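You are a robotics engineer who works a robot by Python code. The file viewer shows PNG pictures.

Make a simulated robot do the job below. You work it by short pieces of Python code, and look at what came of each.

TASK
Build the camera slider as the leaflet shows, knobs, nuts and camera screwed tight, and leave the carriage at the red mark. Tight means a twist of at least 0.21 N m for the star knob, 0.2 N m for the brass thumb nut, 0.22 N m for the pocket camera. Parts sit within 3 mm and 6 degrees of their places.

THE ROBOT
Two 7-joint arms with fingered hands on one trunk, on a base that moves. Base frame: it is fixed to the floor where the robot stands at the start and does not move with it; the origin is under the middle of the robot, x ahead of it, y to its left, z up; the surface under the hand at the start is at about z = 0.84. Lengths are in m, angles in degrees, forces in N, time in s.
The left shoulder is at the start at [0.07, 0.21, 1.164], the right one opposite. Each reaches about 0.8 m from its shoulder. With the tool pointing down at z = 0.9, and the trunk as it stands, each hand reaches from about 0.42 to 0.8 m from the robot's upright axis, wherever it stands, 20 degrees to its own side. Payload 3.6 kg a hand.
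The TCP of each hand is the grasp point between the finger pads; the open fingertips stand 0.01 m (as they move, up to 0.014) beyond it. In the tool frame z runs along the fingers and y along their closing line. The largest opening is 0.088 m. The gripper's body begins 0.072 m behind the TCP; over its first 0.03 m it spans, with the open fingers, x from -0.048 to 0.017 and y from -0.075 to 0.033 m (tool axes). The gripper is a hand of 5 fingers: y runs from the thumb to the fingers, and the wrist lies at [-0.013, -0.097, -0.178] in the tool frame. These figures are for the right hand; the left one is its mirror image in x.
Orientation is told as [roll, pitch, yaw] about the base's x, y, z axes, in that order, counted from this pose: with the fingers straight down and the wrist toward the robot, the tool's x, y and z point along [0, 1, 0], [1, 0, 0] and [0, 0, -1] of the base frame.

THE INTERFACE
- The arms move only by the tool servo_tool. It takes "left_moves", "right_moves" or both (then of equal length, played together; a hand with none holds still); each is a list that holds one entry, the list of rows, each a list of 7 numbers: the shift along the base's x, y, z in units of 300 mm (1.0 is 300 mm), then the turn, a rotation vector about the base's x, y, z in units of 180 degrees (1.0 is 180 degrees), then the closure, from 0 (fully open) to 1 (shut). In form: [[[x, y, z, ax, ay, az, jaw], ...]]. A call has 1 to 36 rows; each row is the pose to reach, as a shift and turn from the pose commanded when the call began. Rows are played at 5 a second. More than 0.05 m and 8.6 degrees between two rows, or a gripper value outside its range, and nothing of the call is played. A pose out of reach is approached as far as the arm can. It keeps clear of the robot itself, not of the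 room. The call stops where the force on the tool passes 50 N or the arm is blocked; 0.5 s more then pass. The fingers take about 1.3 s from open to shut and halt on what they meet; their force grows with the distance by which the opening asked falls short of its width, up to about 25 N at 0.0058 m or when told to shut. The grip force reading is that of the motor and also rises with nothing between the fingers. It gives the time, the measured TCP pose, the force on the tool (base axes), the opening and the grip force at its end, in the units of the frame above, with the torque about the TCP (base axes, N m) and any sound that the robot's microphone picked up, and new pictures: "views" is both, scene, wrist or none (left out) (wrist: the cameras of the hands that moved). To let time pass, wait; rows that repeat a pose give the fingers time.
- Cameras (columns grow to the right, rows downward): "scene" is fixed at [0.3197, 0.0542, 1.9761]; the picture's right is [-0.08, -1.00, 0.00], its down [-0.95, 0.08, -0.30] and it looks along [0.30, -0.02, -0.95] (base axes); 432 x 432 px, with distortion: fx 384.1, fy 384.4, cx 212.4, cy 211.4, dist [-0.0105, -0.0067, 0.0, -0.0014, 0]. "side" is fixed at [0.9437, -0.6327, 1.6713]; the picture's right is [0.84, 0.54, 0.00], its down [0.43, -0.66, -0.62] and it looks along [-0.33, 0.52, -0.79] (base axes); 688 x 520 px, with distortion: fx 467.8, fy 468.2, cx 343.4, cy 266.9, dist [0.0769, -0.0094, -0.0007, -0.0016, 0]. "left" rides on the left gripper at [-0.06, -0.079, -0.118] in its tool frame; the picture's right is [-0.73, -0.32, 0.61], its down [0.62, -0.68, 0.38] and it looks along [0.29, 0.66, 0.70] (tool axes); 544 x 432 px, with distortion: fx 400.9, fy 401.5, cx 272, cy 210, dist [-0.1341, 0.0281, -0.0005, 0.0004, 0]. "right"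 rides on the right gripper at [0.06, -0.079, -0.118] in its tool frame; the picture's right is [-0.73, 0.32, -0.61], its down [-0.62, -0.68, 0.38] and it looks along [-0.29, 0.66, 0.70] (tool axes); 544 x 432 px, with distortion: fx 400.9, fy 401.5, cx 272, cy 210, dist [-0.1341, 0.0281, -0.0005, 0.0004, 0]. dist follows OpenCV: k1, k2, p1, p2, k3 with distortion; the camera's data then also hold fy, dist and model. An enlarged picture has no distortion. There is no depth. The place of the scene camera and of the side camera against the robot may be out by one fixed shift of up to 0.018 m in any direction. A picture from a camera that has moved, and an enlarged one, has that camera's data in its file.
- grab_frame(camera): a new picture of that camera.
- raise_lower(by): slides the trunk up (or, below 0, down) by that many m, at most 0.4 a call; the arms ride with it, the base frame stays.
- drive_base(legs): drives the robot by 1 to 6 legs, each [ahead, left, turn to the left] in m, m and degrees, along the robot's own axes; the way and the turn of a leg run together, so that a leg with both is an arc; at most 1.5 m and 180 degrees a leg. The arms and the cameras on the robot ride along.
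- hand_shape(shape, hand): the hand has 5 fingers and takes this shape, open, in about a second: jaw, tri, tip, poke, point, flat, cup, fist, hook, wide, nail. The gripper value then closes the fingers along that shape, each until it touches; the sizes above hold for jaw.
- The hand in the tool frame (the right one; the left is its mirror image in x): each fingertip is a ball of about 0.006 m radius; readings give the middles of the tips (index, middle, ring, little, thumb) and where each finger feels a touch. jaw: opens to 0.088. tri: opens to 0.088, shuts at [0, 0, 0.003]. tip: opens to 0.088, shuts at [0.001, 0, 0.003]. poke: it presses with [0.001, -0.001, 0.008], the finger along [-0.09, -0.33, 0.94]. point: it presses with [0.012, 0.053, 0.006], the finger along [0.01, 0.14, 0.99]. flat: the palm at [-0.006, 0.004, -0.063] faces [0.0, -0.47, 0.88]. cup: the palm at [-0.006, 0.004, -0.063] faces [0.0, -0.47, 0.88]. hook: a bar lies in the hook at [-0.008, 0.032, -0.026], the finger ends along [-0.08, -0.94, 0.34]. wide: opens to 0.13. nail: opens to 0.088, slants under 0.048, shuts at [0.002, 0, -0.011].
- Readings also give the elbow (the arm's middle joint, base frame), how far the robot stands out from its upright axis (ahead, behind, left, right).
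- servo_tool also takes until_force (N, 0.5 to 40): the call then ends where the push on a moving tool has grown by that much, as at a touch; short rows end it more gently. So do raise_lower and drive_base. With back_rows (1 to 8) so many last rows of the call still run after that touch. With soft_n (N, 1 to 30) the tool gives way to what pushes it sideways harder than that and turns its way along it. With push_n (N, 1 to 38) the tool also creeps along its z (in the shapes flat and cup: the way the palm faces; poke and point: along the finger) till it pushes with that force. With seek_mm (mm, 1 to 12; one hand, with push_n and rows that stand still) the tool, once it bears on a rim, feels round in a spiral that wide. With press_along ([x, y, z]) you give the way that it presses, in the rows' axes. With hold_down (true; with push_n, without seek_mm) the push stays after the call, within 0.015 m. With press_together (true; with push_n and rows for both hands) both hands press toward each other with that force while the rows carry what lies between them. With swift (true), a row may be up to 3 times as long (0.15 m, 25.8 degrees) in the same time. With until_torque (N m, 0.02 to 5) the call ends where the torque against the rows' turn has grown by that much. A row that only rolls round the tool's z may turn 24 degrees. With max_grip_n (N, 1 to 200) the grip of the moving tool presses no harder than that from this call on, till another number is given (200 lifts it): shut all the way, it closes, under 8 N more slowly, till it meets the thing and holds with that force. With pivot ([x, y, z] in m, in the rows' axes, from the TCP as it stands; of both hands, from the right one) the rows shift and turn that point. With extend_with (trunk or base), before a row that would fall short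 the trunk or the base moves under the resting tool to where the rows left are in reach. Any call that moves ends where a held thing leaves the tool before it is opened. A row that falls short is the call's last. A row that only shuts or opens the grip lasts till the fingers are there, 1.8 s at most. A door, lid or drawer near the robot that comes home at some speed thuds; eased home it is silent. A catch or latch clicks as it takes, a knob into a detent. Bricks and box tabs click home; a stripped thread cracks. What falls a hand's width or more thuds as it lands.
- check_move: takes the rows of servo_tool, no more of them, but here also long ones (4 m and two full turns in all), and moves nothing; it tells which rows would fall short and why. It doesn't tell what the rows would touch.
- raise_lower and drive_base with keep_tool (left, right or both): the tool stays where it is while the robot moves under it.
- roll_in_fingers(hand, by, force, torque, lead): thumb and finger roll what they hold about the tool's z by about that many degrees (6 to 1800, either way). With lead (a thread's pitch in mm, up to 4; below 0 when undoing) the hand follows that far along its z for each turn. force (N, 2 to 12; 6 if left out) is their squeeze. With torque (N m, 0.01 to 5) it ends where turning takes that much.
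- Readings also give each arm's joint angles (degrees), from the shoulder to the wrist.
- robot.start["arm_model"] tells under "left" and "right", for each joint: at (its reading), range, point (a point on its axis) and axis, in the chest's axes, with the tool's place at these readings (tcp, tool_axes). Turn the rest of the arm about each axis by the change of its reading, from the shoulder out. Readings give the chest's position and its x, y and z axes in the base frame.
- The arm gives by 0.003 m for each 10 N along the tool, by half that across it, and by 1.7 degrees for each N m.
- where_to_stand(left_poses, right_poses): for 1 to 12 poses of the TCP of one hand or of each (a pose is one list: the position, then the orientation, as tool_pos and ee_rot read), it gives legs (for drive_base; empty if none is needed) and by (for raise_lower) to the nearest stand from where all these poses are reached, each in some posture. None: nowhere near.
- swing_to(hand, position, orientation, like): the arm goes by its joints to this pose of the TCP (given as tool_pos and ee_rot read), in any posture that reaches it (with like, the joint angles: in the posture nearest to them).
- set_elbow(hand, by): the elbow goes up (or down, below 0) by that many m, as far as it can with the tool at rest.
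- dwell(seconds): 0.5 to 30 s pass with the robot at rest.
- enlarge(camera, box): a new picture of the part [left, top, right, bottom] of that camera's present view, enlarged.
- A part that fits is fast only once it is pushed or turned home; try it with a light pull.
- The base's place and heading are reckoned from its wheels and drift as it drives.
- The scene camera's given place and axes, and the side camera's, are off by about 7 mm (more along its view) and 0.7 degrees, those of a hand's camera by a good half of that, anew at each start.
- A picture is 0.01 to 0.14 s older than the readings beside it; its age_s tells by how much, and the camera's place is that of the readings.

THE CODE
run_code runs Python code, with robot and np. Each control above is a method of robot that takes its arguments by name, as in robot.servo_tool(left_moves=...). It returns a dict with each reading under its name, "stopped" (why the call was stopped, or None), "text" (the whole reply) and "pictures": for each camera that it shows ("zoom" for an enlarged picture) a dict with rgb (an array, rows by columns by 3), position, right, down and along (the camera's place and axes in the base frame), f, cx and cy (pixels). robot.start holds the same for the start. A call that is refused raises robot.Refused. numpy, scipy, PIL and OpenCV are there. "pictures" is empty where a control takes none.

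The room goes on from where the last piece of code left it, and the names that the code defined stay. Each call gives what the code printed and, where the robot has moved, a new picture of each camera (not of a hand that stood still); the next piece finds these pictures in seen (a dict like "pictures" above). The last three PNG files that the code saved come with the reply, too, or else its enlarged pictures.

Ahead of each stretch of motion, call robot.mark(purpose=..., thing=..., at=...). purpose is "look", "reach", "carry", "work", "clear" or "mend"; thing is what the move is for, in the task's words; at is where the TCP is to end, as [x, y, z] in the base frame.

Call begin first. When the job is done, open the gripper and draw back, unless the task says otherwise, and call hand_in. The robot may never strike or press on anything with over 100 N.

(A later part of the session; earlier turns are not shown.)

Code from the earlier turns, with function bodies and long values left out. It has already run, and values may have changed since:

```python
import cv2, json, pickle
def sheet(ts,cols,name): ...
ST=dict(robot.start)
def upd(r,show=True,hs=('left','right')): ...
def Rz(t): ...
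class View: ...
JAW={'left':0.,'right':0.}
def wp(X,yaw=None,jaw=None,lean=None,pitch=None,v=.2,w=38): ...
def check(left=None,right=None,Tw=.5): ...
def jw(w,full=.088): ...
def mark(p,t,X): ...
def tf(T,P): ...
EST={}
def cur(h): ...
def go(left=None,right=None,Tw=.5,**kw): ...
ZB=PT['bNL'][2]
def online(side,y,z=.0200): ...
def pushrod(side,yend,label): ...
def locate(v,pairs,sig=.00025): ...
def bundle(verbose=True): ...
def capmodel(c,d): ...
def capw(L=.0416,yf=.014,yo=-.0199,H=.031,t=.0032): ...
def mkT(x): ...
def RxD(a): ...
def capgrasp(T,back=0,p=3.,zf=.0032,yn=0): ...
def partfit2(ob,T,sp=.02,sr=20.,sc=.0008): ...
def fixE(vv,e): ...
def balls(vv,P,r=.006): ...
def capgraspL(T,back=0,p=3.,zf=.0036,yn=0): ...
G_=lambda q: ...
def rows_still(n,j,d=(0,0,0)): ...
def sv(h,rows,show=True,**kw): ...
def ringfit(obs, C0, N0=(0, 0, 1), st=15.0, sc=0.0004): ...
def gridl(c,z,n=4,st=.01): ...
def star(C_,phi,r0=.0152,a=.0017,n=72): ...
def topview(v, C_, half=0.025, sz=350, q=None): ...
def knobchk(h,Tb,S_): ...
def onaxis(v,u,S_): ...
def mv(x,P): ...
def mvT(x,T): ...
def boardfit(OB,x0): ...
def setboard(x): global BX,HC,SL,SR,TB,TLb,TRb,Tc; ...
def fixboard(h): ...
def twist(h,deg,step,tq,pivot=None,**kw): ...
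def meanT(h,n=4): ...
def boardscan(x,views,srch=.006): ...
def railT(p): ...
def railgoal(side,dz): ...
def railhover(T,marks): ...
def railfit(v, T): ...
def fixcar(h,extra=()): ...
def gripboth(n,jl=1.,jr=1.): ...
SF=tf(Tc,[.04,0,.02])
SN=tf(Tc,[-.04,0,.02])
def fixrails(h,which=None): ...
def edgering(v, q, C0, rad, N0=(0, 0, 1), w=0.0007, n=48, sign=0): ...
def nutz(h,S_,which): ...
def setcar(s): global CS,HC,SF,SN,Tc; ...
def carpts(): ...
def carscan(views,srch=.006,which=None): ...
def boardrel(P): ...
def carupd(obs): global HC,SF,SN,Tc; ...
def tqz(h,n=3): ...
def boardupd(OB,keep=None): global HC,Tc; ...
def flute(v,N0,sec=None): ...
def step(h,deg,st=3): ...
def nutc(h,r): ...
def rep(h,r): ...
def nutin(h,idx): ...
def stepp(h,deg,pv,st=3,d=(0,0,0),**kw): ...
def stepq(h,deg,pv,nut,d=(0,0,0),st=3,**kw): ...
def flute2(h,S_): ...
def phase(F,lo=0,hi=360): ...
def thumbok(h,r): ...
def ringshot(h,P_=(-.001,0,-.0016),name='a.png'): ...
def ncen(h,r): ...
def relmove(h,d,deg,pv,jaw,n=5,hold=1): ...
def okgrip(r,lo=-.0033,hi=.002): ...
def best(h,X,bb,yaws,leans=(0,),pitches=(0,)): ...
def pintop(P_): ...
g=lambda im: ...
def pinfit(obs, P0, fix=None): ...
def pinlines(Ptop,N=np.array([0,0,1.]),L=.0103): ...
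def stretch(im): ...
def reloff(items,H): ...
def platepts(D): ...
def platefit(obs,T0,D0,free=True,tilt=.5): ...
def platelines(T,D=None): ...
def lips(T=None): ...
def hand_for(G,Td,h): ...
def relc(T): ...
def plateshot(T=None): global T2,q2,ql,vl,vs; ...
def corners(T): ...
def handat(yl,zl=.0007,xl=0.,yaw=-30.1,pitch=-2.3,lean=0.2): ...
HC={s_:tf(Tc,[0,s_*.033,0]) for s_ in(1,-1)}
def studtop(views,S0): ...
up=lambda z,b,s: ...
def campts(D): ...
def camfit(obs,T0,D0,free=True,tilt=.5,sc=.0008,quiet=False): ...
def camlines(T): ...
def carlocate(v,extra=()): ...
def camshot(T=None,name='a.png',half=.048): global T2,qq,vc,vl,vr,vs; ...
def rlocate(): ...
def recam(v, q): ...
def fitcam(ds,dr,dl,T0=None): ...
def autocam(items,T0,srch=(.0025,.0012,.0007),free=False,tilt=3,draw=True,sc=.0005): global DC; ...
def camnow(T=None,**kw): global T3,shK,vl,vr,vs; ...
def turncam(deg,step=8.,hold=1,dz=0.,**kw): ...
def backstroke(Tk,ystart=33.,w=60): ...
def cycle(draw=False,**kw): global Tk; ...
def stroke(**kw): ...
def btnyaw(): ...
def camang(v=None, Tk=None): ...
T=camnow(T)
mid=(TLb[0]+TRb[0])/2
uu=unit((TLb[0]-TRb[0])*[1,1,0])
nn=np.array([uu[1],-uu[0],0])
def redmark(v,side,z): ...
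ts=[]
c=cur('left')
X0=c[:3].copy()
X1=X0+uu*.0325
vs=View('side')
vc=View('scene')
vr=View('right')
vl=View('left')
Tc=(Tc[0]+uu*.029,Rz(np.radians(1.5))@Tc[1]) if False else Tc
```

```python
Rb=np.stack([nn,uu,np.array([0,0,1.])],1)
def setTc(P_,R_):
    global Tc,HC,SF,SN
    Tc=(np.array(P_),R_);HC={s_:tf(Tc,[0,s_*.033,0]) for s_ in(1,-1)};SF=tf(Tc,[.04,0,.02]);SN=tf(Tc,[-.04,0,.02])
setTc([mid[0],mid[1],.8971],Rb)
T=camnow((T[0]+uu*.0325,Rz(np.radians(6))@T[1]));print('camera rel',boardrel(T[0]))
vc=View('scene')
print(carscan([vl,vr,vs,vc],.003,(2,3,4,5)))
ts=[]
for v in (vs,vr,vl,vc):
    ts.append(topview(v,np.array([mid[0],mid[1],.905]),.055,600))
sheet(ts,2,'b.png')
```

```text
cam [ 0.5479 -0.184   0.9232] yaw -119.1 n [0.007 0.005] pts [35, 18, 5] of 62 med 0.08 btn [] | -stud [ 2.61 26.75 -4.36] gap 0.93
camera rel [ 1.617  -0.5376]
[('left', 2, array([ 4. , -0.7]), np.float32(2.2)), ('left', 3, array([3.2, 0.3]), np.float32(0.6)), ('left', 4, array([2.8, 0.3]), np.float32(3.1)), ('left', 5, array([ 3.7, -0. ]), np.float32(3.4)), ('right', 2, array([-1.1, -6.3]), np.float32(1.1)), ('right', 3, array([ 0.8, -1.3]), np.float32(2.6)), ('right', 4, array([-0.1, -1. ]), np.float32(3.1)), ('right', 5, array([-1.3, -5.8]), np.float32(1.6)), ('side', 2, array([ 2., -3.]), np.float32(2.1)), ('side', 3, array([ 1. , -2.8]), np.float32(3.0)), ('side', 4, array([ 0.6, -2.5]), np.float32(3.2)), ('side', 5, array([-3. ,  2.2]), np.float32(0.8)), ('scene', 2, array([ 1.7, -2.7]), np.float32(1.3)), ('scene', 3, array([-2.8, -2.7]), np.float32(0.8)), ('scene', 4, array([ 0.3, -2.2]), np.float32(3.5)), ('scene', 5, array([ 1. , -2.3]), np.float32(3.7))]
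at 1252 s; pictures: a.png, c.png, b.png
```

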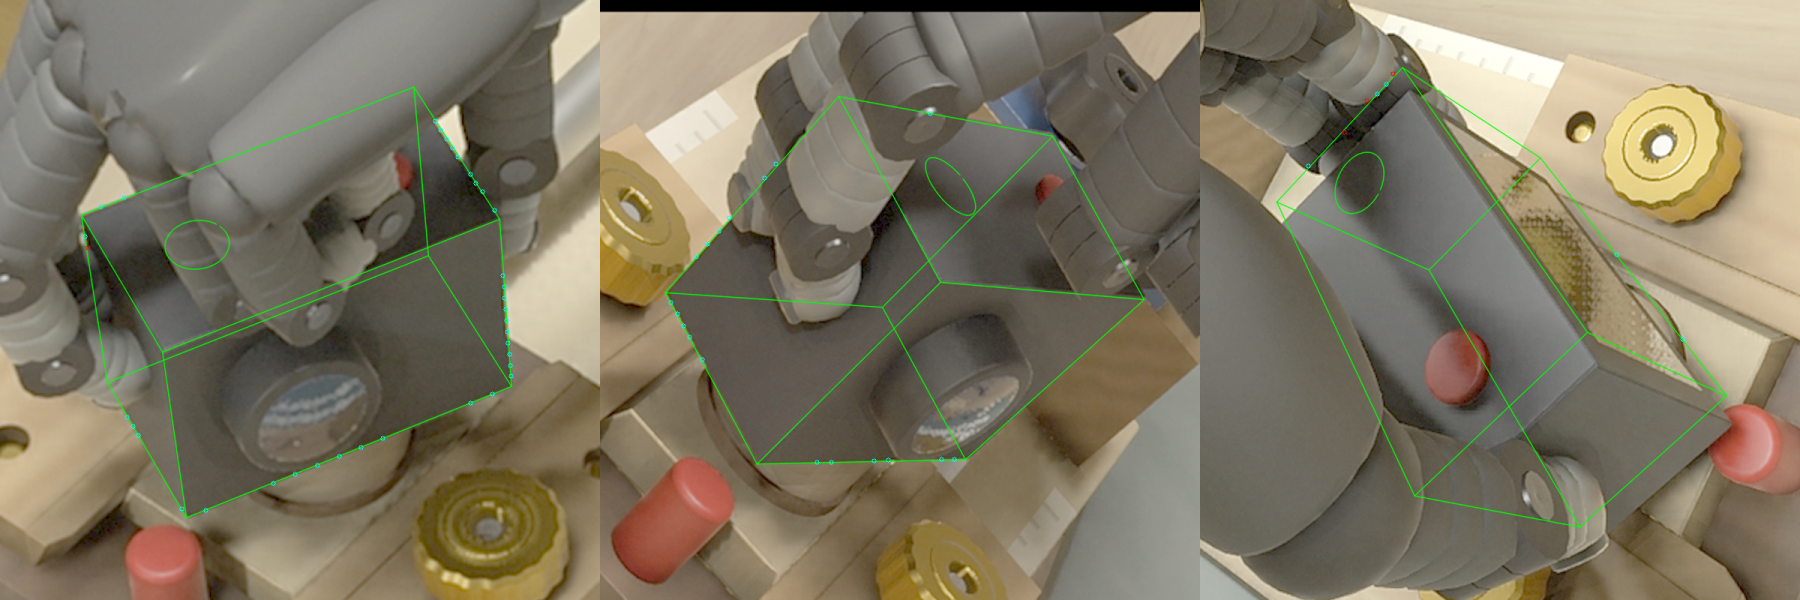

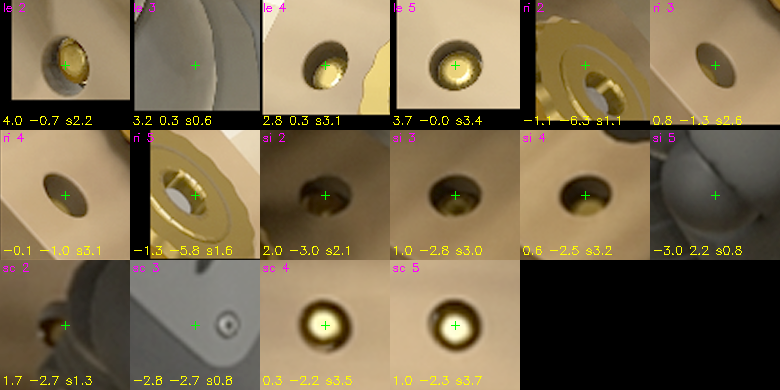

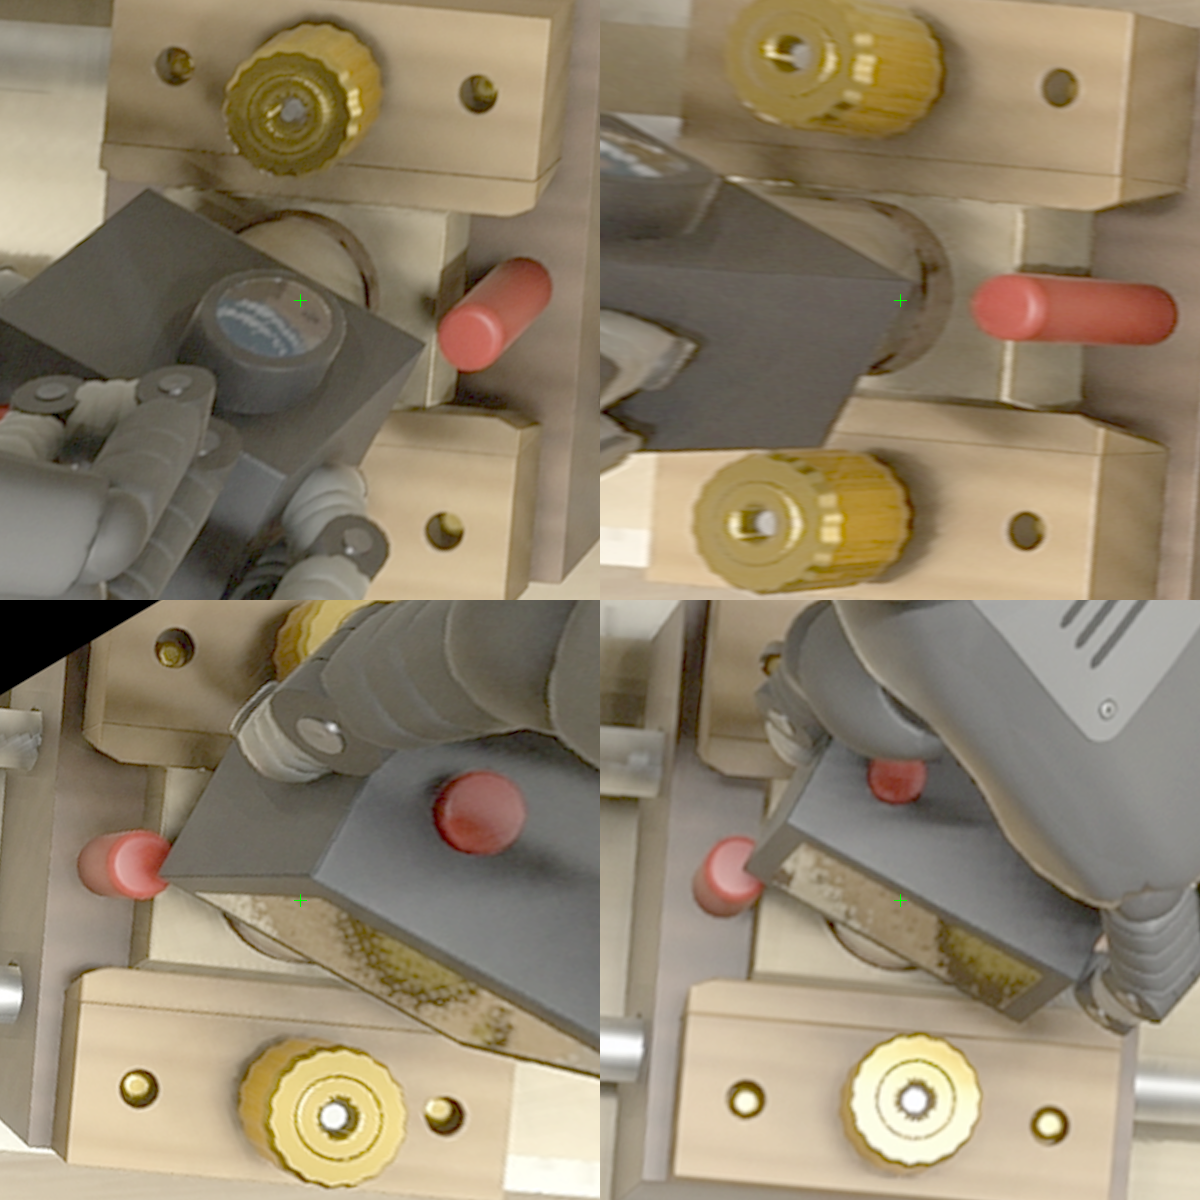

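```python
def nudge(h,d,n=3,jaw=1.):
    d=np.array(d);rows=[[d[0]/.3*(i+1)/n,d[1]/.3*(i+1)/n,d[2]/.3*(i+1)/n,0,0,0,jaw] for i in range(n)]
    r=robot.servo_tool(**{h+'_moves':[rows]},views='none');upd(r,True,(h,));return r
r=nudge('left',uu*.0027-nn*.0005,2)
vs=View('side');vc=View('scene');vr=View('right')
print([o for o in carscan([vr,vs,vc],.003,(2,3,4,5)) if o[3]>2])
items=[(v,v.look(tf(T,[0,0,.019]),.048,800)) for v in(vs,vr)]
T,_=autocam(items,(T[0]+uu*.0025,T[1]));print('camera rel',boardrel(T[0]))
```

```text
t 1252.4 stopped: None
  left [0.548, -0.1841, 0.9535] [-0.3, -0.4, -127.0] F [-0.5, -2.3, 1.1] T [-0.03, 0.0, -0.01] w 0.0451 g 24.3 q [97.1, 31.2, -100.1, 99.9, 129.9, -65.8, -68.7]
   | left_touch: [[-0.0071, 0.0299, 0.0028], [0.0077, 0.0275, 0.0032], -, -, [0.0008, -0.0294, 0.0022]]
   | left joints allow a turn about the tool's z of: [50.0, -50.0]
[('right', 3, array([1.1, 1. ]), np.float32(2.7)), ('right', 4, array([0.6, 1.2]), np.float32(3.1)), ('side', 2, array([ 1.6, -0.2]), np.float32(2.1)), ('side', 3, array([ 0.7, -0.1]), np.float32(2.9)), ('side', 4, array([0.4, 0. ]), np.float32(3.2)), ('scene', 4, array([0.1, 0.4]), np.float32(3.6)), ('scene', 5, array([0.5, 0.3]), np.float32(3.7))]
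cam [ 0.548  -0.1819  0.9235] yaw -120.1 n [0.002 0.005] pts [36, 21] of 60 med 0.03 btn [] | -stud [ 2.7  28.88 -3.99] gap 1.30
camera rel [1.5538 1.5918]
at 1252 s; pictures: scene, left, side, c.png, a.png
```

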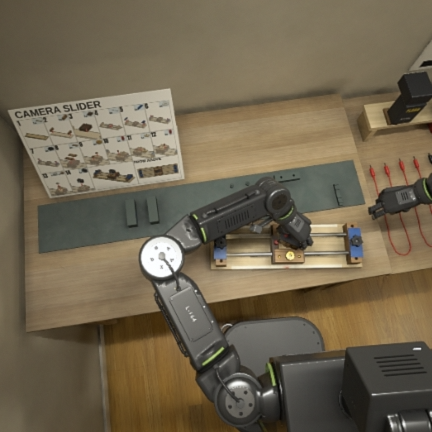

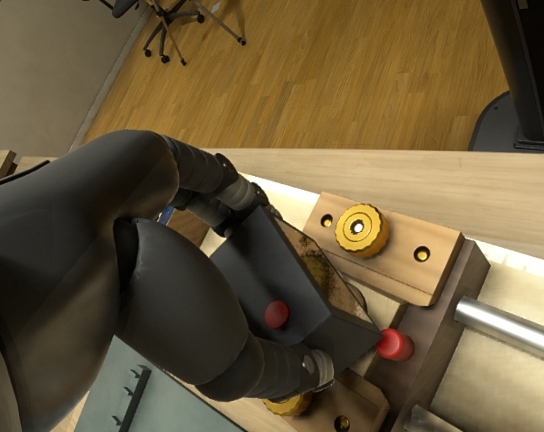

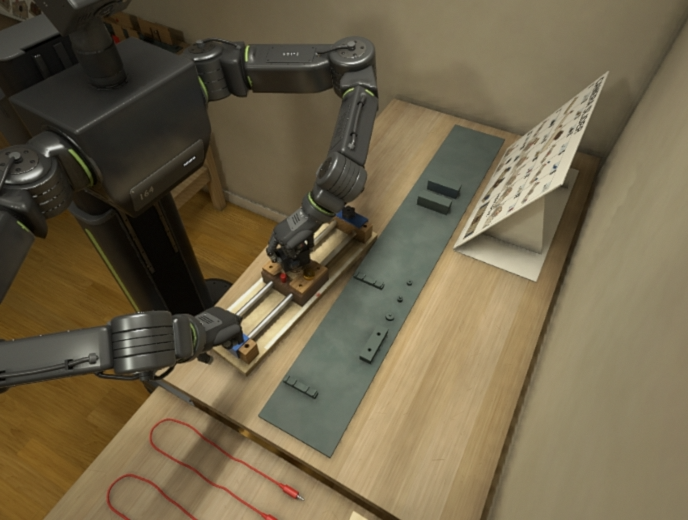

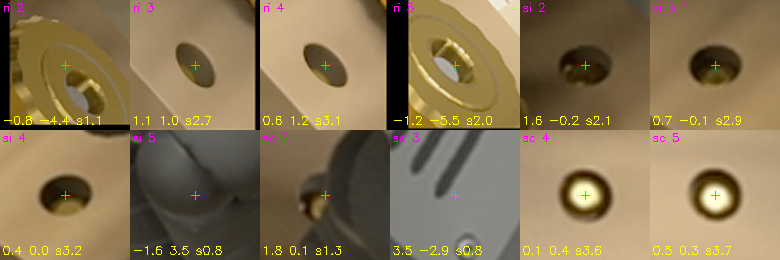

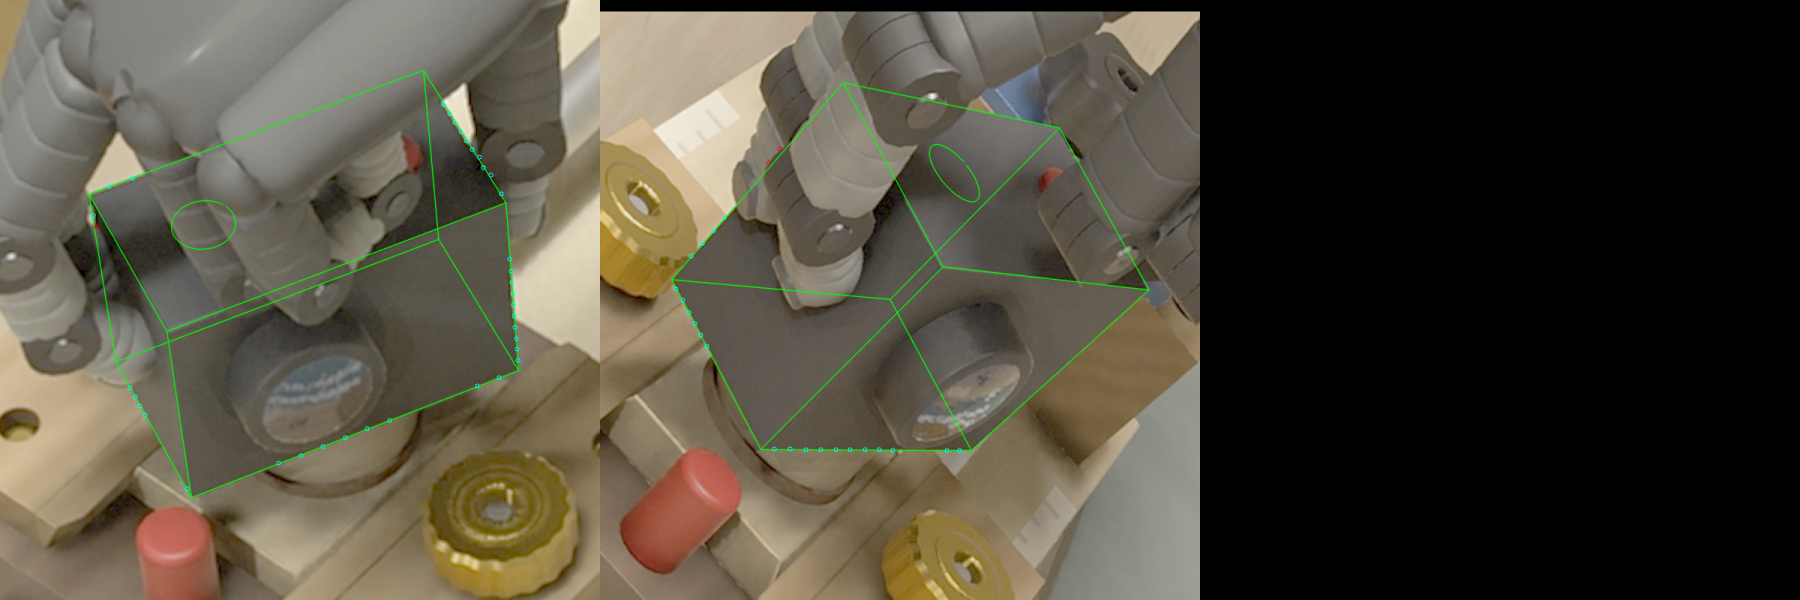

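```python
r=nudge('left',-uu*.002-nn*.001+np.array([0,0,-.0004]),2)
vs=View('side');vc=View('scene');vr=View('right')
print([o for o in carscan([vr,vs,vc],.003,(2,3,4,5)) if o[3]>2])
items=[(v,v.look(tf(T,[0,0,.019]),.048,800)) for v in(vs,vr)]
T,_=autocam(items,(T[0]-uu*.0016-nn*.001,T[1]));print('camera rel',boardrel(T[0]))
print(JAW,jw(.05),jw(.075),ST['left_fingertips'])
```

```text
t 1253.0 stopped: None
  left [0.5473, -0.1842, 0.9519] [-0.4, -0.3, -127.0] F [1.3, -0.3, 2.0] T [-0.05, -0.03, -0.06] w 0.045 g 23.7 q [97.2, 31.1, -100.1, 100.1, 129.7, -65.7, -68.3]
   | left_touch: [[-0.0064, 0.0292, 0.0034], [0.0071, 0.0279, 0.0028], -, -, [0.0015, -0.0306, 0.0015]]
   | left joints allow a turn about the tool's z of: [50.0, -50.0]
[('right', 3, array([1., 1.]), np.float32(2.7)), ('right', 4, array([0.5, 1.2]), np.float32(3.1)), ('side', 2, array([ 1.5, -0.2]), np.float32(2.2)), ('side', 3, array([0.6, 0. ]), np.float32(2.9)), ('side', 4, array([0.3, 0.1]), np.float32(3.1)), ('scene', 4, array([-0. ,  0.4]), np.float32(3.6)), ('scene', 5, array([0.5, 0.3]), np.float32(3.7))]
cam [ 0.5475 -0.182   0.9233] yaw -120.4 n [ 0.003 -0.003] pts [36, 20] of 58 med 0.05 btn [] | -stud [ 2.2  28.78 -4.22] gap 1.06
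camera rel [1.0675 1.4508]
{'left': 1.0, 'right': 0.5795454545454546} 0.43181818181818177 0.1477272727272727 [[-0.0067, 0.0319, 0.0025], [0.0073, 0.0307, 0.003], [0.0207, -0.0037, -0.054], [0.0309, -0.0052, -0.0584], [0.0013, -0.0335, 0.002]]
at 1253 s; pictures: scene, side, c.png, a.png
```

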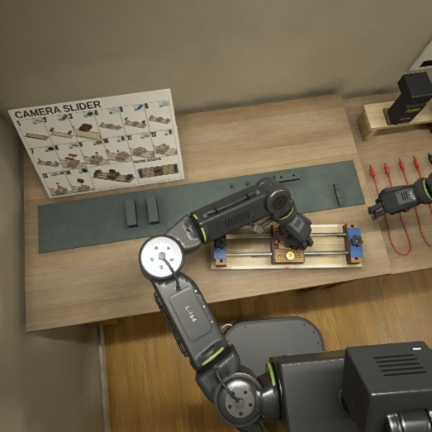

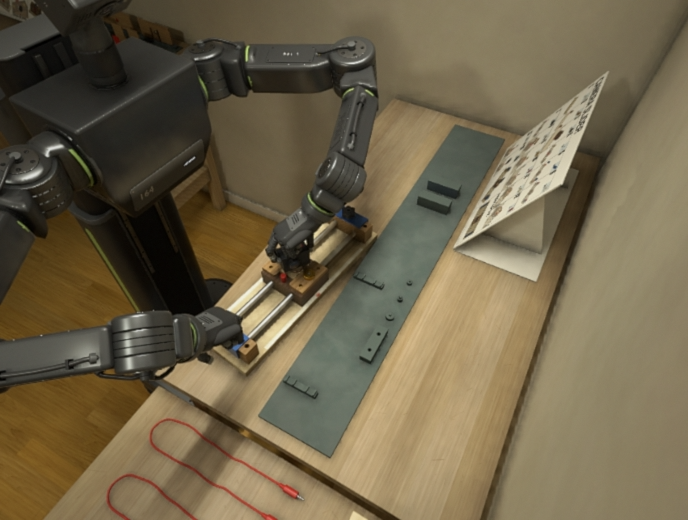

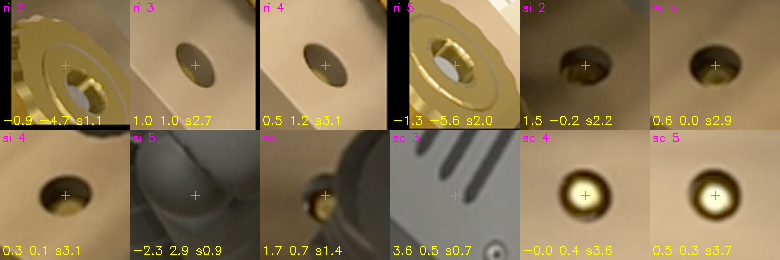

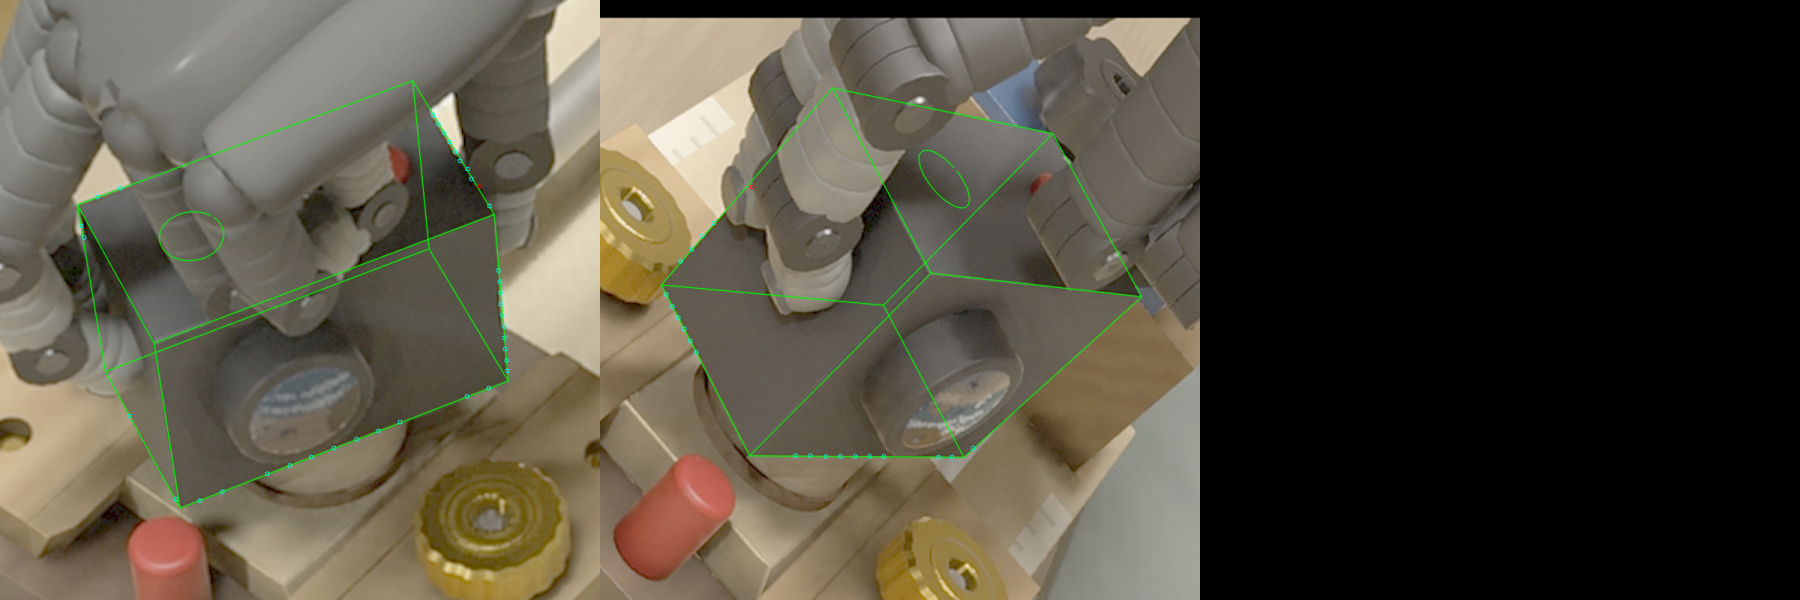

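```python
EST.pop('left',None);EST.pop('right',None)
c=cur('left');cr=cur('right');print(c,cr)
Xl=c[:3]-uu*.0013
WL=[wp(Xl+[0,0,.065],c[3],jw(.08),v=.12),wp([.50,-.02,1.09],-70,0.,v=.22)]
WR=[wp(cr[:3]+[0,0,.02],cr[3],jw(.05),v=.05),wp([.55,-.50,1.08],cr[3]-15,0.,v=.12)]
check(left=WL,right=WR)
```

```text
[   0.548    -0.1814    0.9519 -127.       -0.4      -0.3       1.    ] [ 0.5857 -0.4311  0.9891 92.      0.     -0.3     0.5795]
15 rows: every row is in reach
left fingertips at the last pose, as now bent (base frame): [[0.503, -0.056, 1.087], [0.516, -0.05, 1.087], [0.517, -0.012, 1.145], [0.526, -0.008, 1.149], [0.489, 0.008, 1.088]]
right fingertips at the last pose, as now bent (base frame): [[0.548, -0.477, 1.076], [0.563, -0.48, 1.077], [0.569, -0.513, 1.126], [0.579, -0.515, 1.132], [0.544, -0.526, 1.078]]
at 1253 s; pictures: scene, side
```

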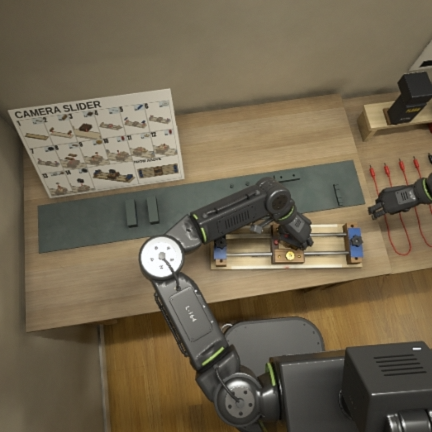

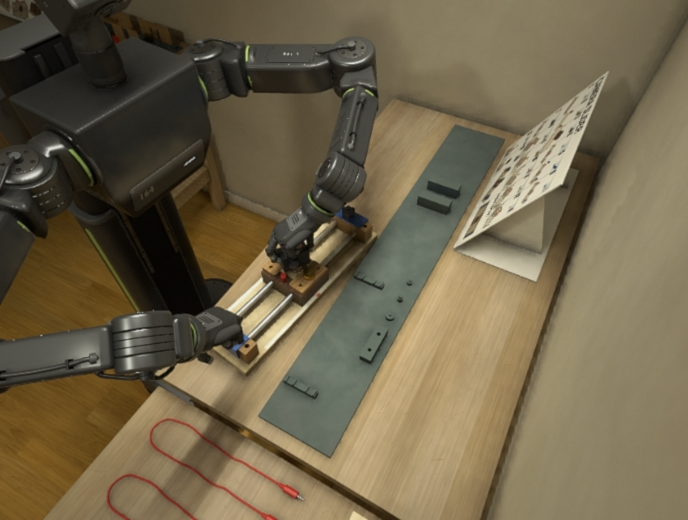

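```python
d=-uu*.0013/.3
rows=[[d[0]*.5,d[1]*.5,0,0,0,0,1.],[d[0],d[1],0,0,0,0,1.]]+[[d[0],d[1],0,0,0,0,j] for j in (1.,jw(.055),jw(.068),jw(.078))]
mark('clear','pocket camera',Xl)
r=robot.servo_tool(left_moves=[rows],views='none');upd(r,True,('left',));JAW['left']=jw(.078)
vs=View('side');vc=View('scene');vr=View('right')
print([o for o in carscan([vr,vs,vc],.003,(2,3,4,5)) if o[3]>2])
items=[(v,v.look(tf(T,[0,0,.019]),.048,800)) for v in(vs,vr)]
T,_=autocam(items,(T[0]-uu*.001,T[1]));print('camera rel',boardrel(T[0]));print(ST['left_fingertips'])
```

```text
t 1255.5 stopped: None
  left [0.5466, -0.1867, 0.9536] [-0.4, -0.3, -127.0] F [0.9, 0.7, -0.1] T [-0.01, 0.01, 0.0] w 0.0776 g 0.2 q [97.1, 30.9, -100.1, 100.2, 129.6, -65.5, -68.1]
   | left_mean force: [0.32, 0.22, 0.65]
   | right_mean force: [-0.15, 0.07, -0.03]
   | left joints allow a turn about the tool's z of: [50.0, -50.0]
[('right', 3, array([1. , 0.9]), np.float32(2.7)), ('right', 4, array([0.4, 1.1]), np.float32(3.0)), ('side', 2, array([ 1.5, -0.3]), np.float32(2.3)), ('side', 3, array([ 0.5, -0.2]), np.float32(3.0)), ('side', 4, array([ 0.5, -0.2]), np.float32(2.4)), ('scene', 4, array([-0. ,  0.3]), np.float32(3.5)), ('scene', 5, array([0.4, 0.2]), np.float32(3.7))]
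cam [ 0.5472 -0.1829  0.9233] yaw -119.9 n [ 0.005 -0.006] pts [48, 15] of 63 med 0.03 btn [] | -stud [ 1.89 27.84 -4.24] gap 1.05
camera rel [0.8201 0.4937]
[[-0.0071, 0.0446, 0.003], [0.0075, 0.0447, 0.0036], [0.0204, -0.0059, -0.0471], [0.0292, -0.0064, -0.0522], [0.0002, -0.0461, 0.002]]
at 1256 s; pictures: scene, left, side, c.png, a.png
```

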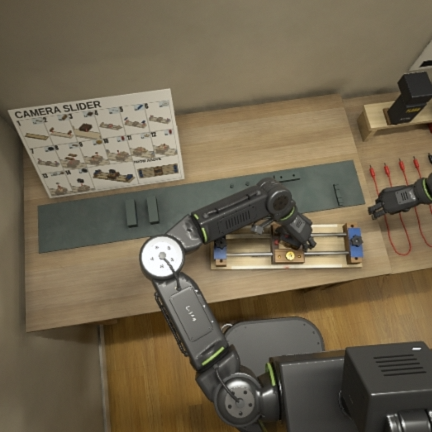

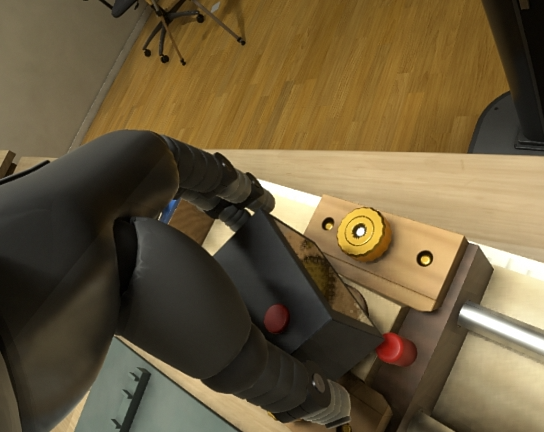

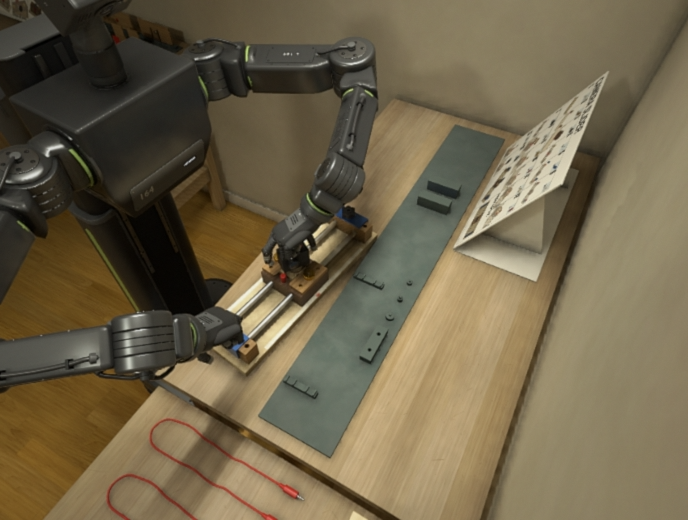

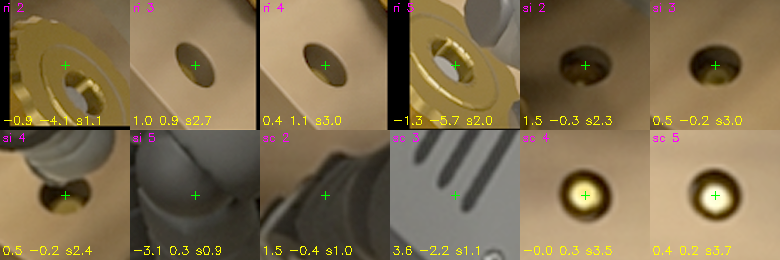

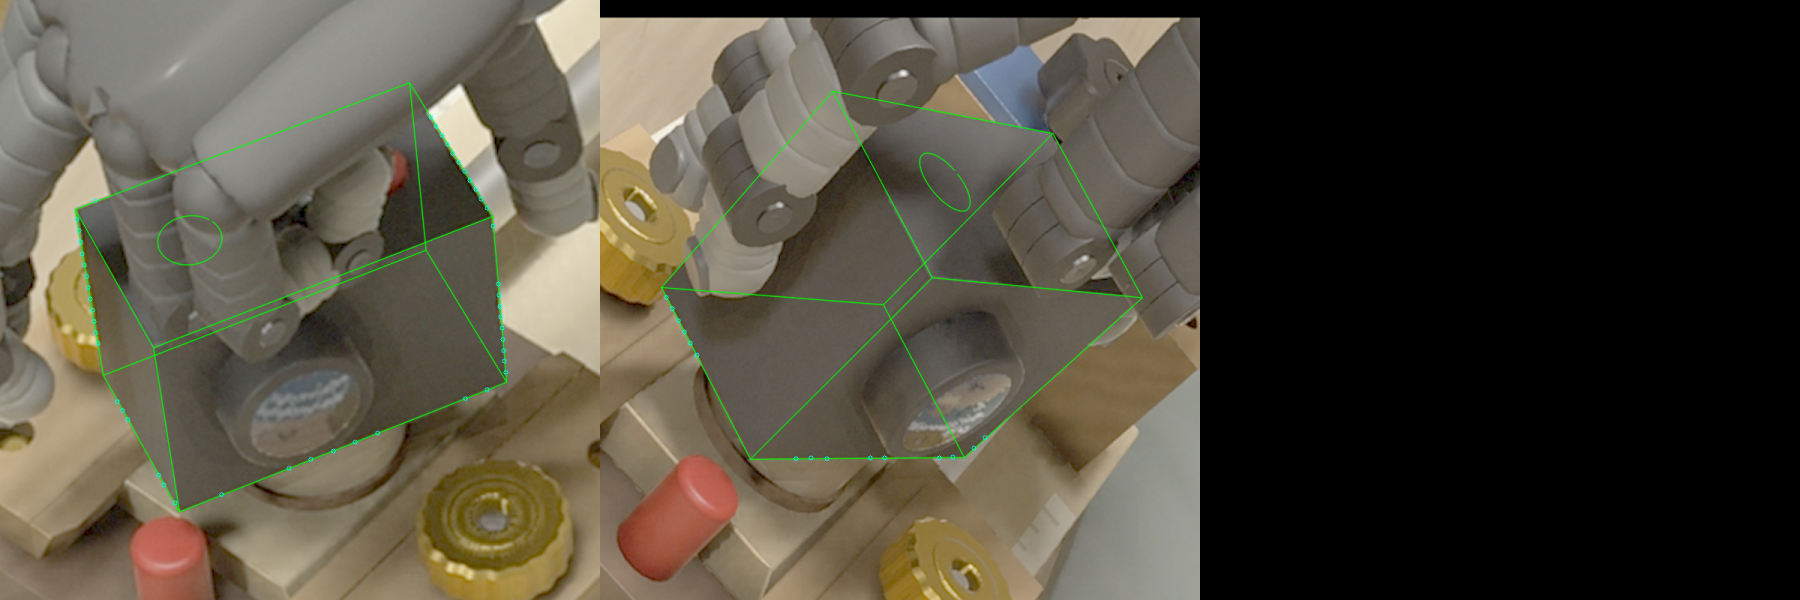

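```python
c=cur('left');cr=cur('right')
WL=[wp(c[:3]+[0,0,.065],c[3],jw(.08),v=.12),wp([.50,-.02,1.09],-70,0.,v=.22)]
WR=[wp(cr[:3]+[0,0,.02],cr[3],jw(.05),v=.05),wp([.55,-.50,1.08],cr[3]-15,0.,v=.12)]
mark('clear','camera slider',np.array([.50,-.02,1.09]))
r=go(left=WL,right=WR)
vs=View('side');vc=View('scene');vr=View('right');vl=View('left')
print([o for o in carscan([vs,vc],.003,(2,3,4,5)) if o[3]>2])
C=np.array([mid[0],mid[1],.89])
a=vs.look(C,.23,900);b=vc.look(C,.23,900)
sheet([g(a['clean']),g(b['clean'])],2,'a.png')
```

```text
t 1259.0 stopped: None
  left [0.4989, -0.0225, 1.0871] [-0.1, -0.4, -70.0] F [0.5, 0.2, 0.3] T [-0.01, 0.03, -0.02] w 0.0858 g 0.1 q [123.7, 74.1, -99.8, 129.9, 120.2, -64.9, -13.5]
  right [0.551, -0.5028, 1.0796] [0.0, -0.5, 77.1] F [0.0, 0.6, 0.5] T [0.02, -0.01, -0.01] w 0.0816 g 0.1 q [113.7, 79.3, -94.8, 106.3, 127.2, -80.9, -47.3]
   | left joints allow a turn about the tool's z of: [60.0, -50.0]
   | right joints allow a turn about the tool's z of: [80.0, 0.0]
[('side', 2, array([ 1.6, -0.4]), np.float32(3.2)), ('side', 3, array([ 0.5, -0.2]), np.float32(3.3)), ('side', 4, array([ 0.3, -0.1]), np.float32(3.2)), ('scene', 2, array([1.5, 0.1]), np.float32(3.1)), ('scene', 3, array([0.2, 0.2]), np.float32(3.6)), ('scene', 4, array([-0. ,  0.3]), np.float32(3.6)), ('scene', 5, array([0.4, 0.2]), np.float32(3.7))]
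at 1261 s; pictures: scene, right, left, side, c.png, a.png
```

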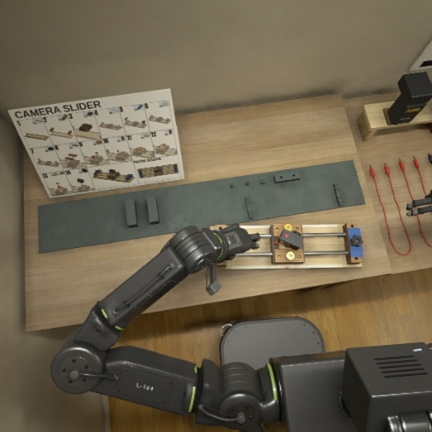

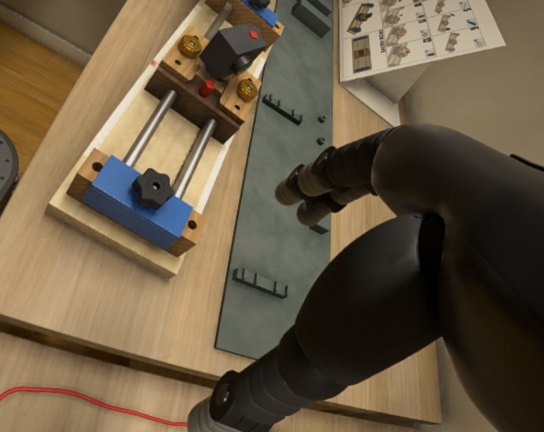

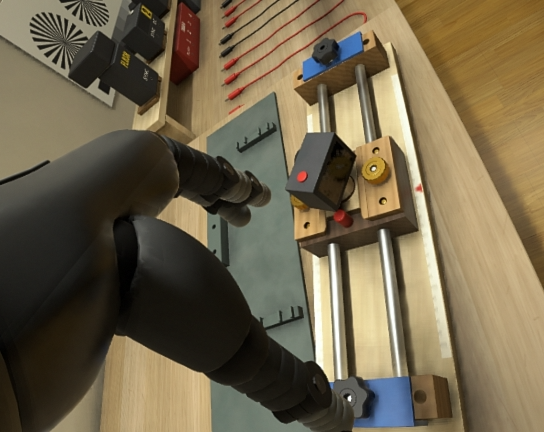

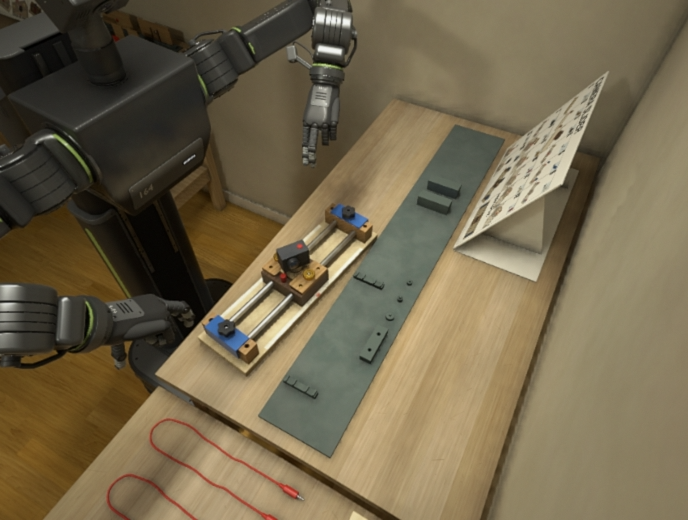

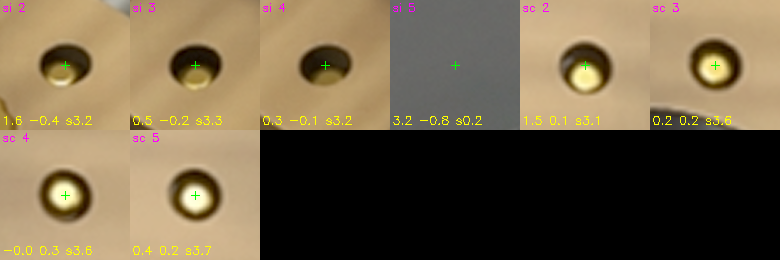

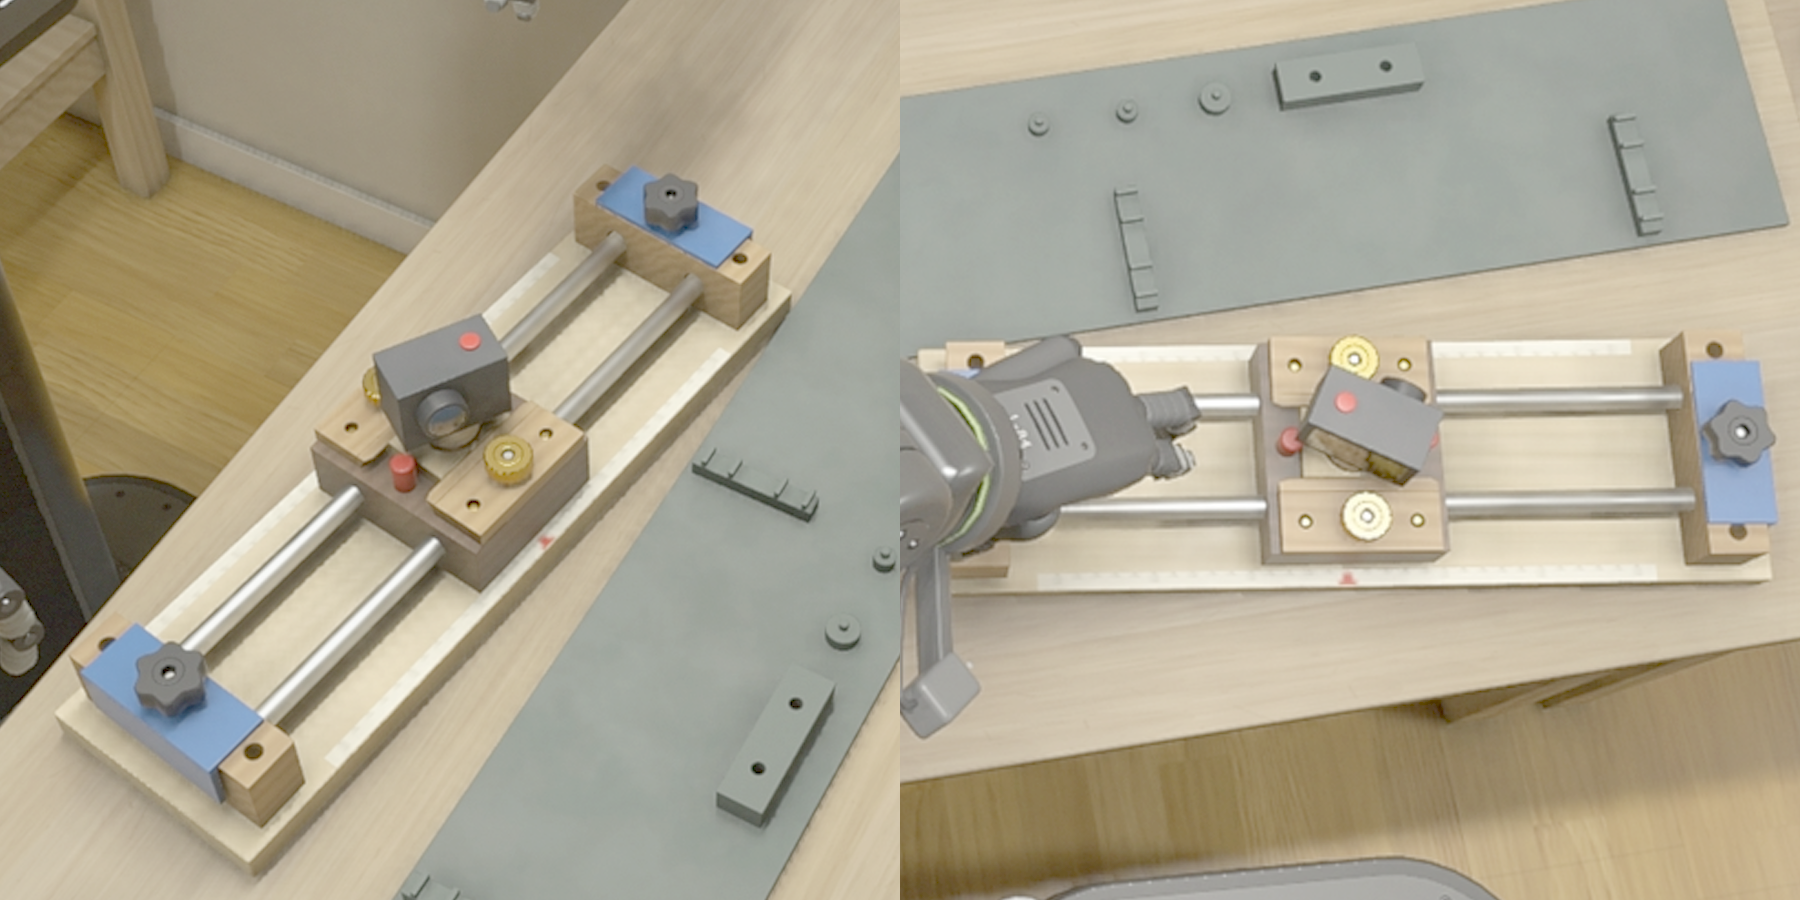

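```python
ts=[]
Cc=np.array([mid[0],mid[1],.91])
for v in (vs,vc,vl):
    ts.append(g(v.look(Cc,.075,600)['clean']))
ts.append(g(vs.look(np.array([.5605,.0055,.89]),.075,600)['clean']))
ts.append(g(vr.look(np.array([.5321,-.3732,.89]),.075,600)['clean']))
ts.append(g(vr.look(Cc,.075,600)['clean']))
sheet(ts,3,'a.png')
_=boardscan(BX,(vs,vc),.003)
for v,s in((vs,1),(vc,-1)):
    P_,t=redmark(v,s*.9,ZB);print(v.cam,'mark',boardrel(P_))
carupd([(vs,2),(vs,3),(vs,4),(vc,2),(vc,3),(vc,4),(vc,5)])
```

```text
side mark [60.8311  0.2558]
scene mark [-61.9613   0.0822]
carriage [ 0.5469 -0.1833  0.8971] yaw -4.49 rel to board [0.6 0.1] res [-0.2, 0.1, 0.2, -0.2, 0.6, 0.5, -0.1, -0.5, 0.6, -0.6, 0.8, 0.2, 1.0, 0.3]
at 1267 s; pictures: a.png, c.png
```

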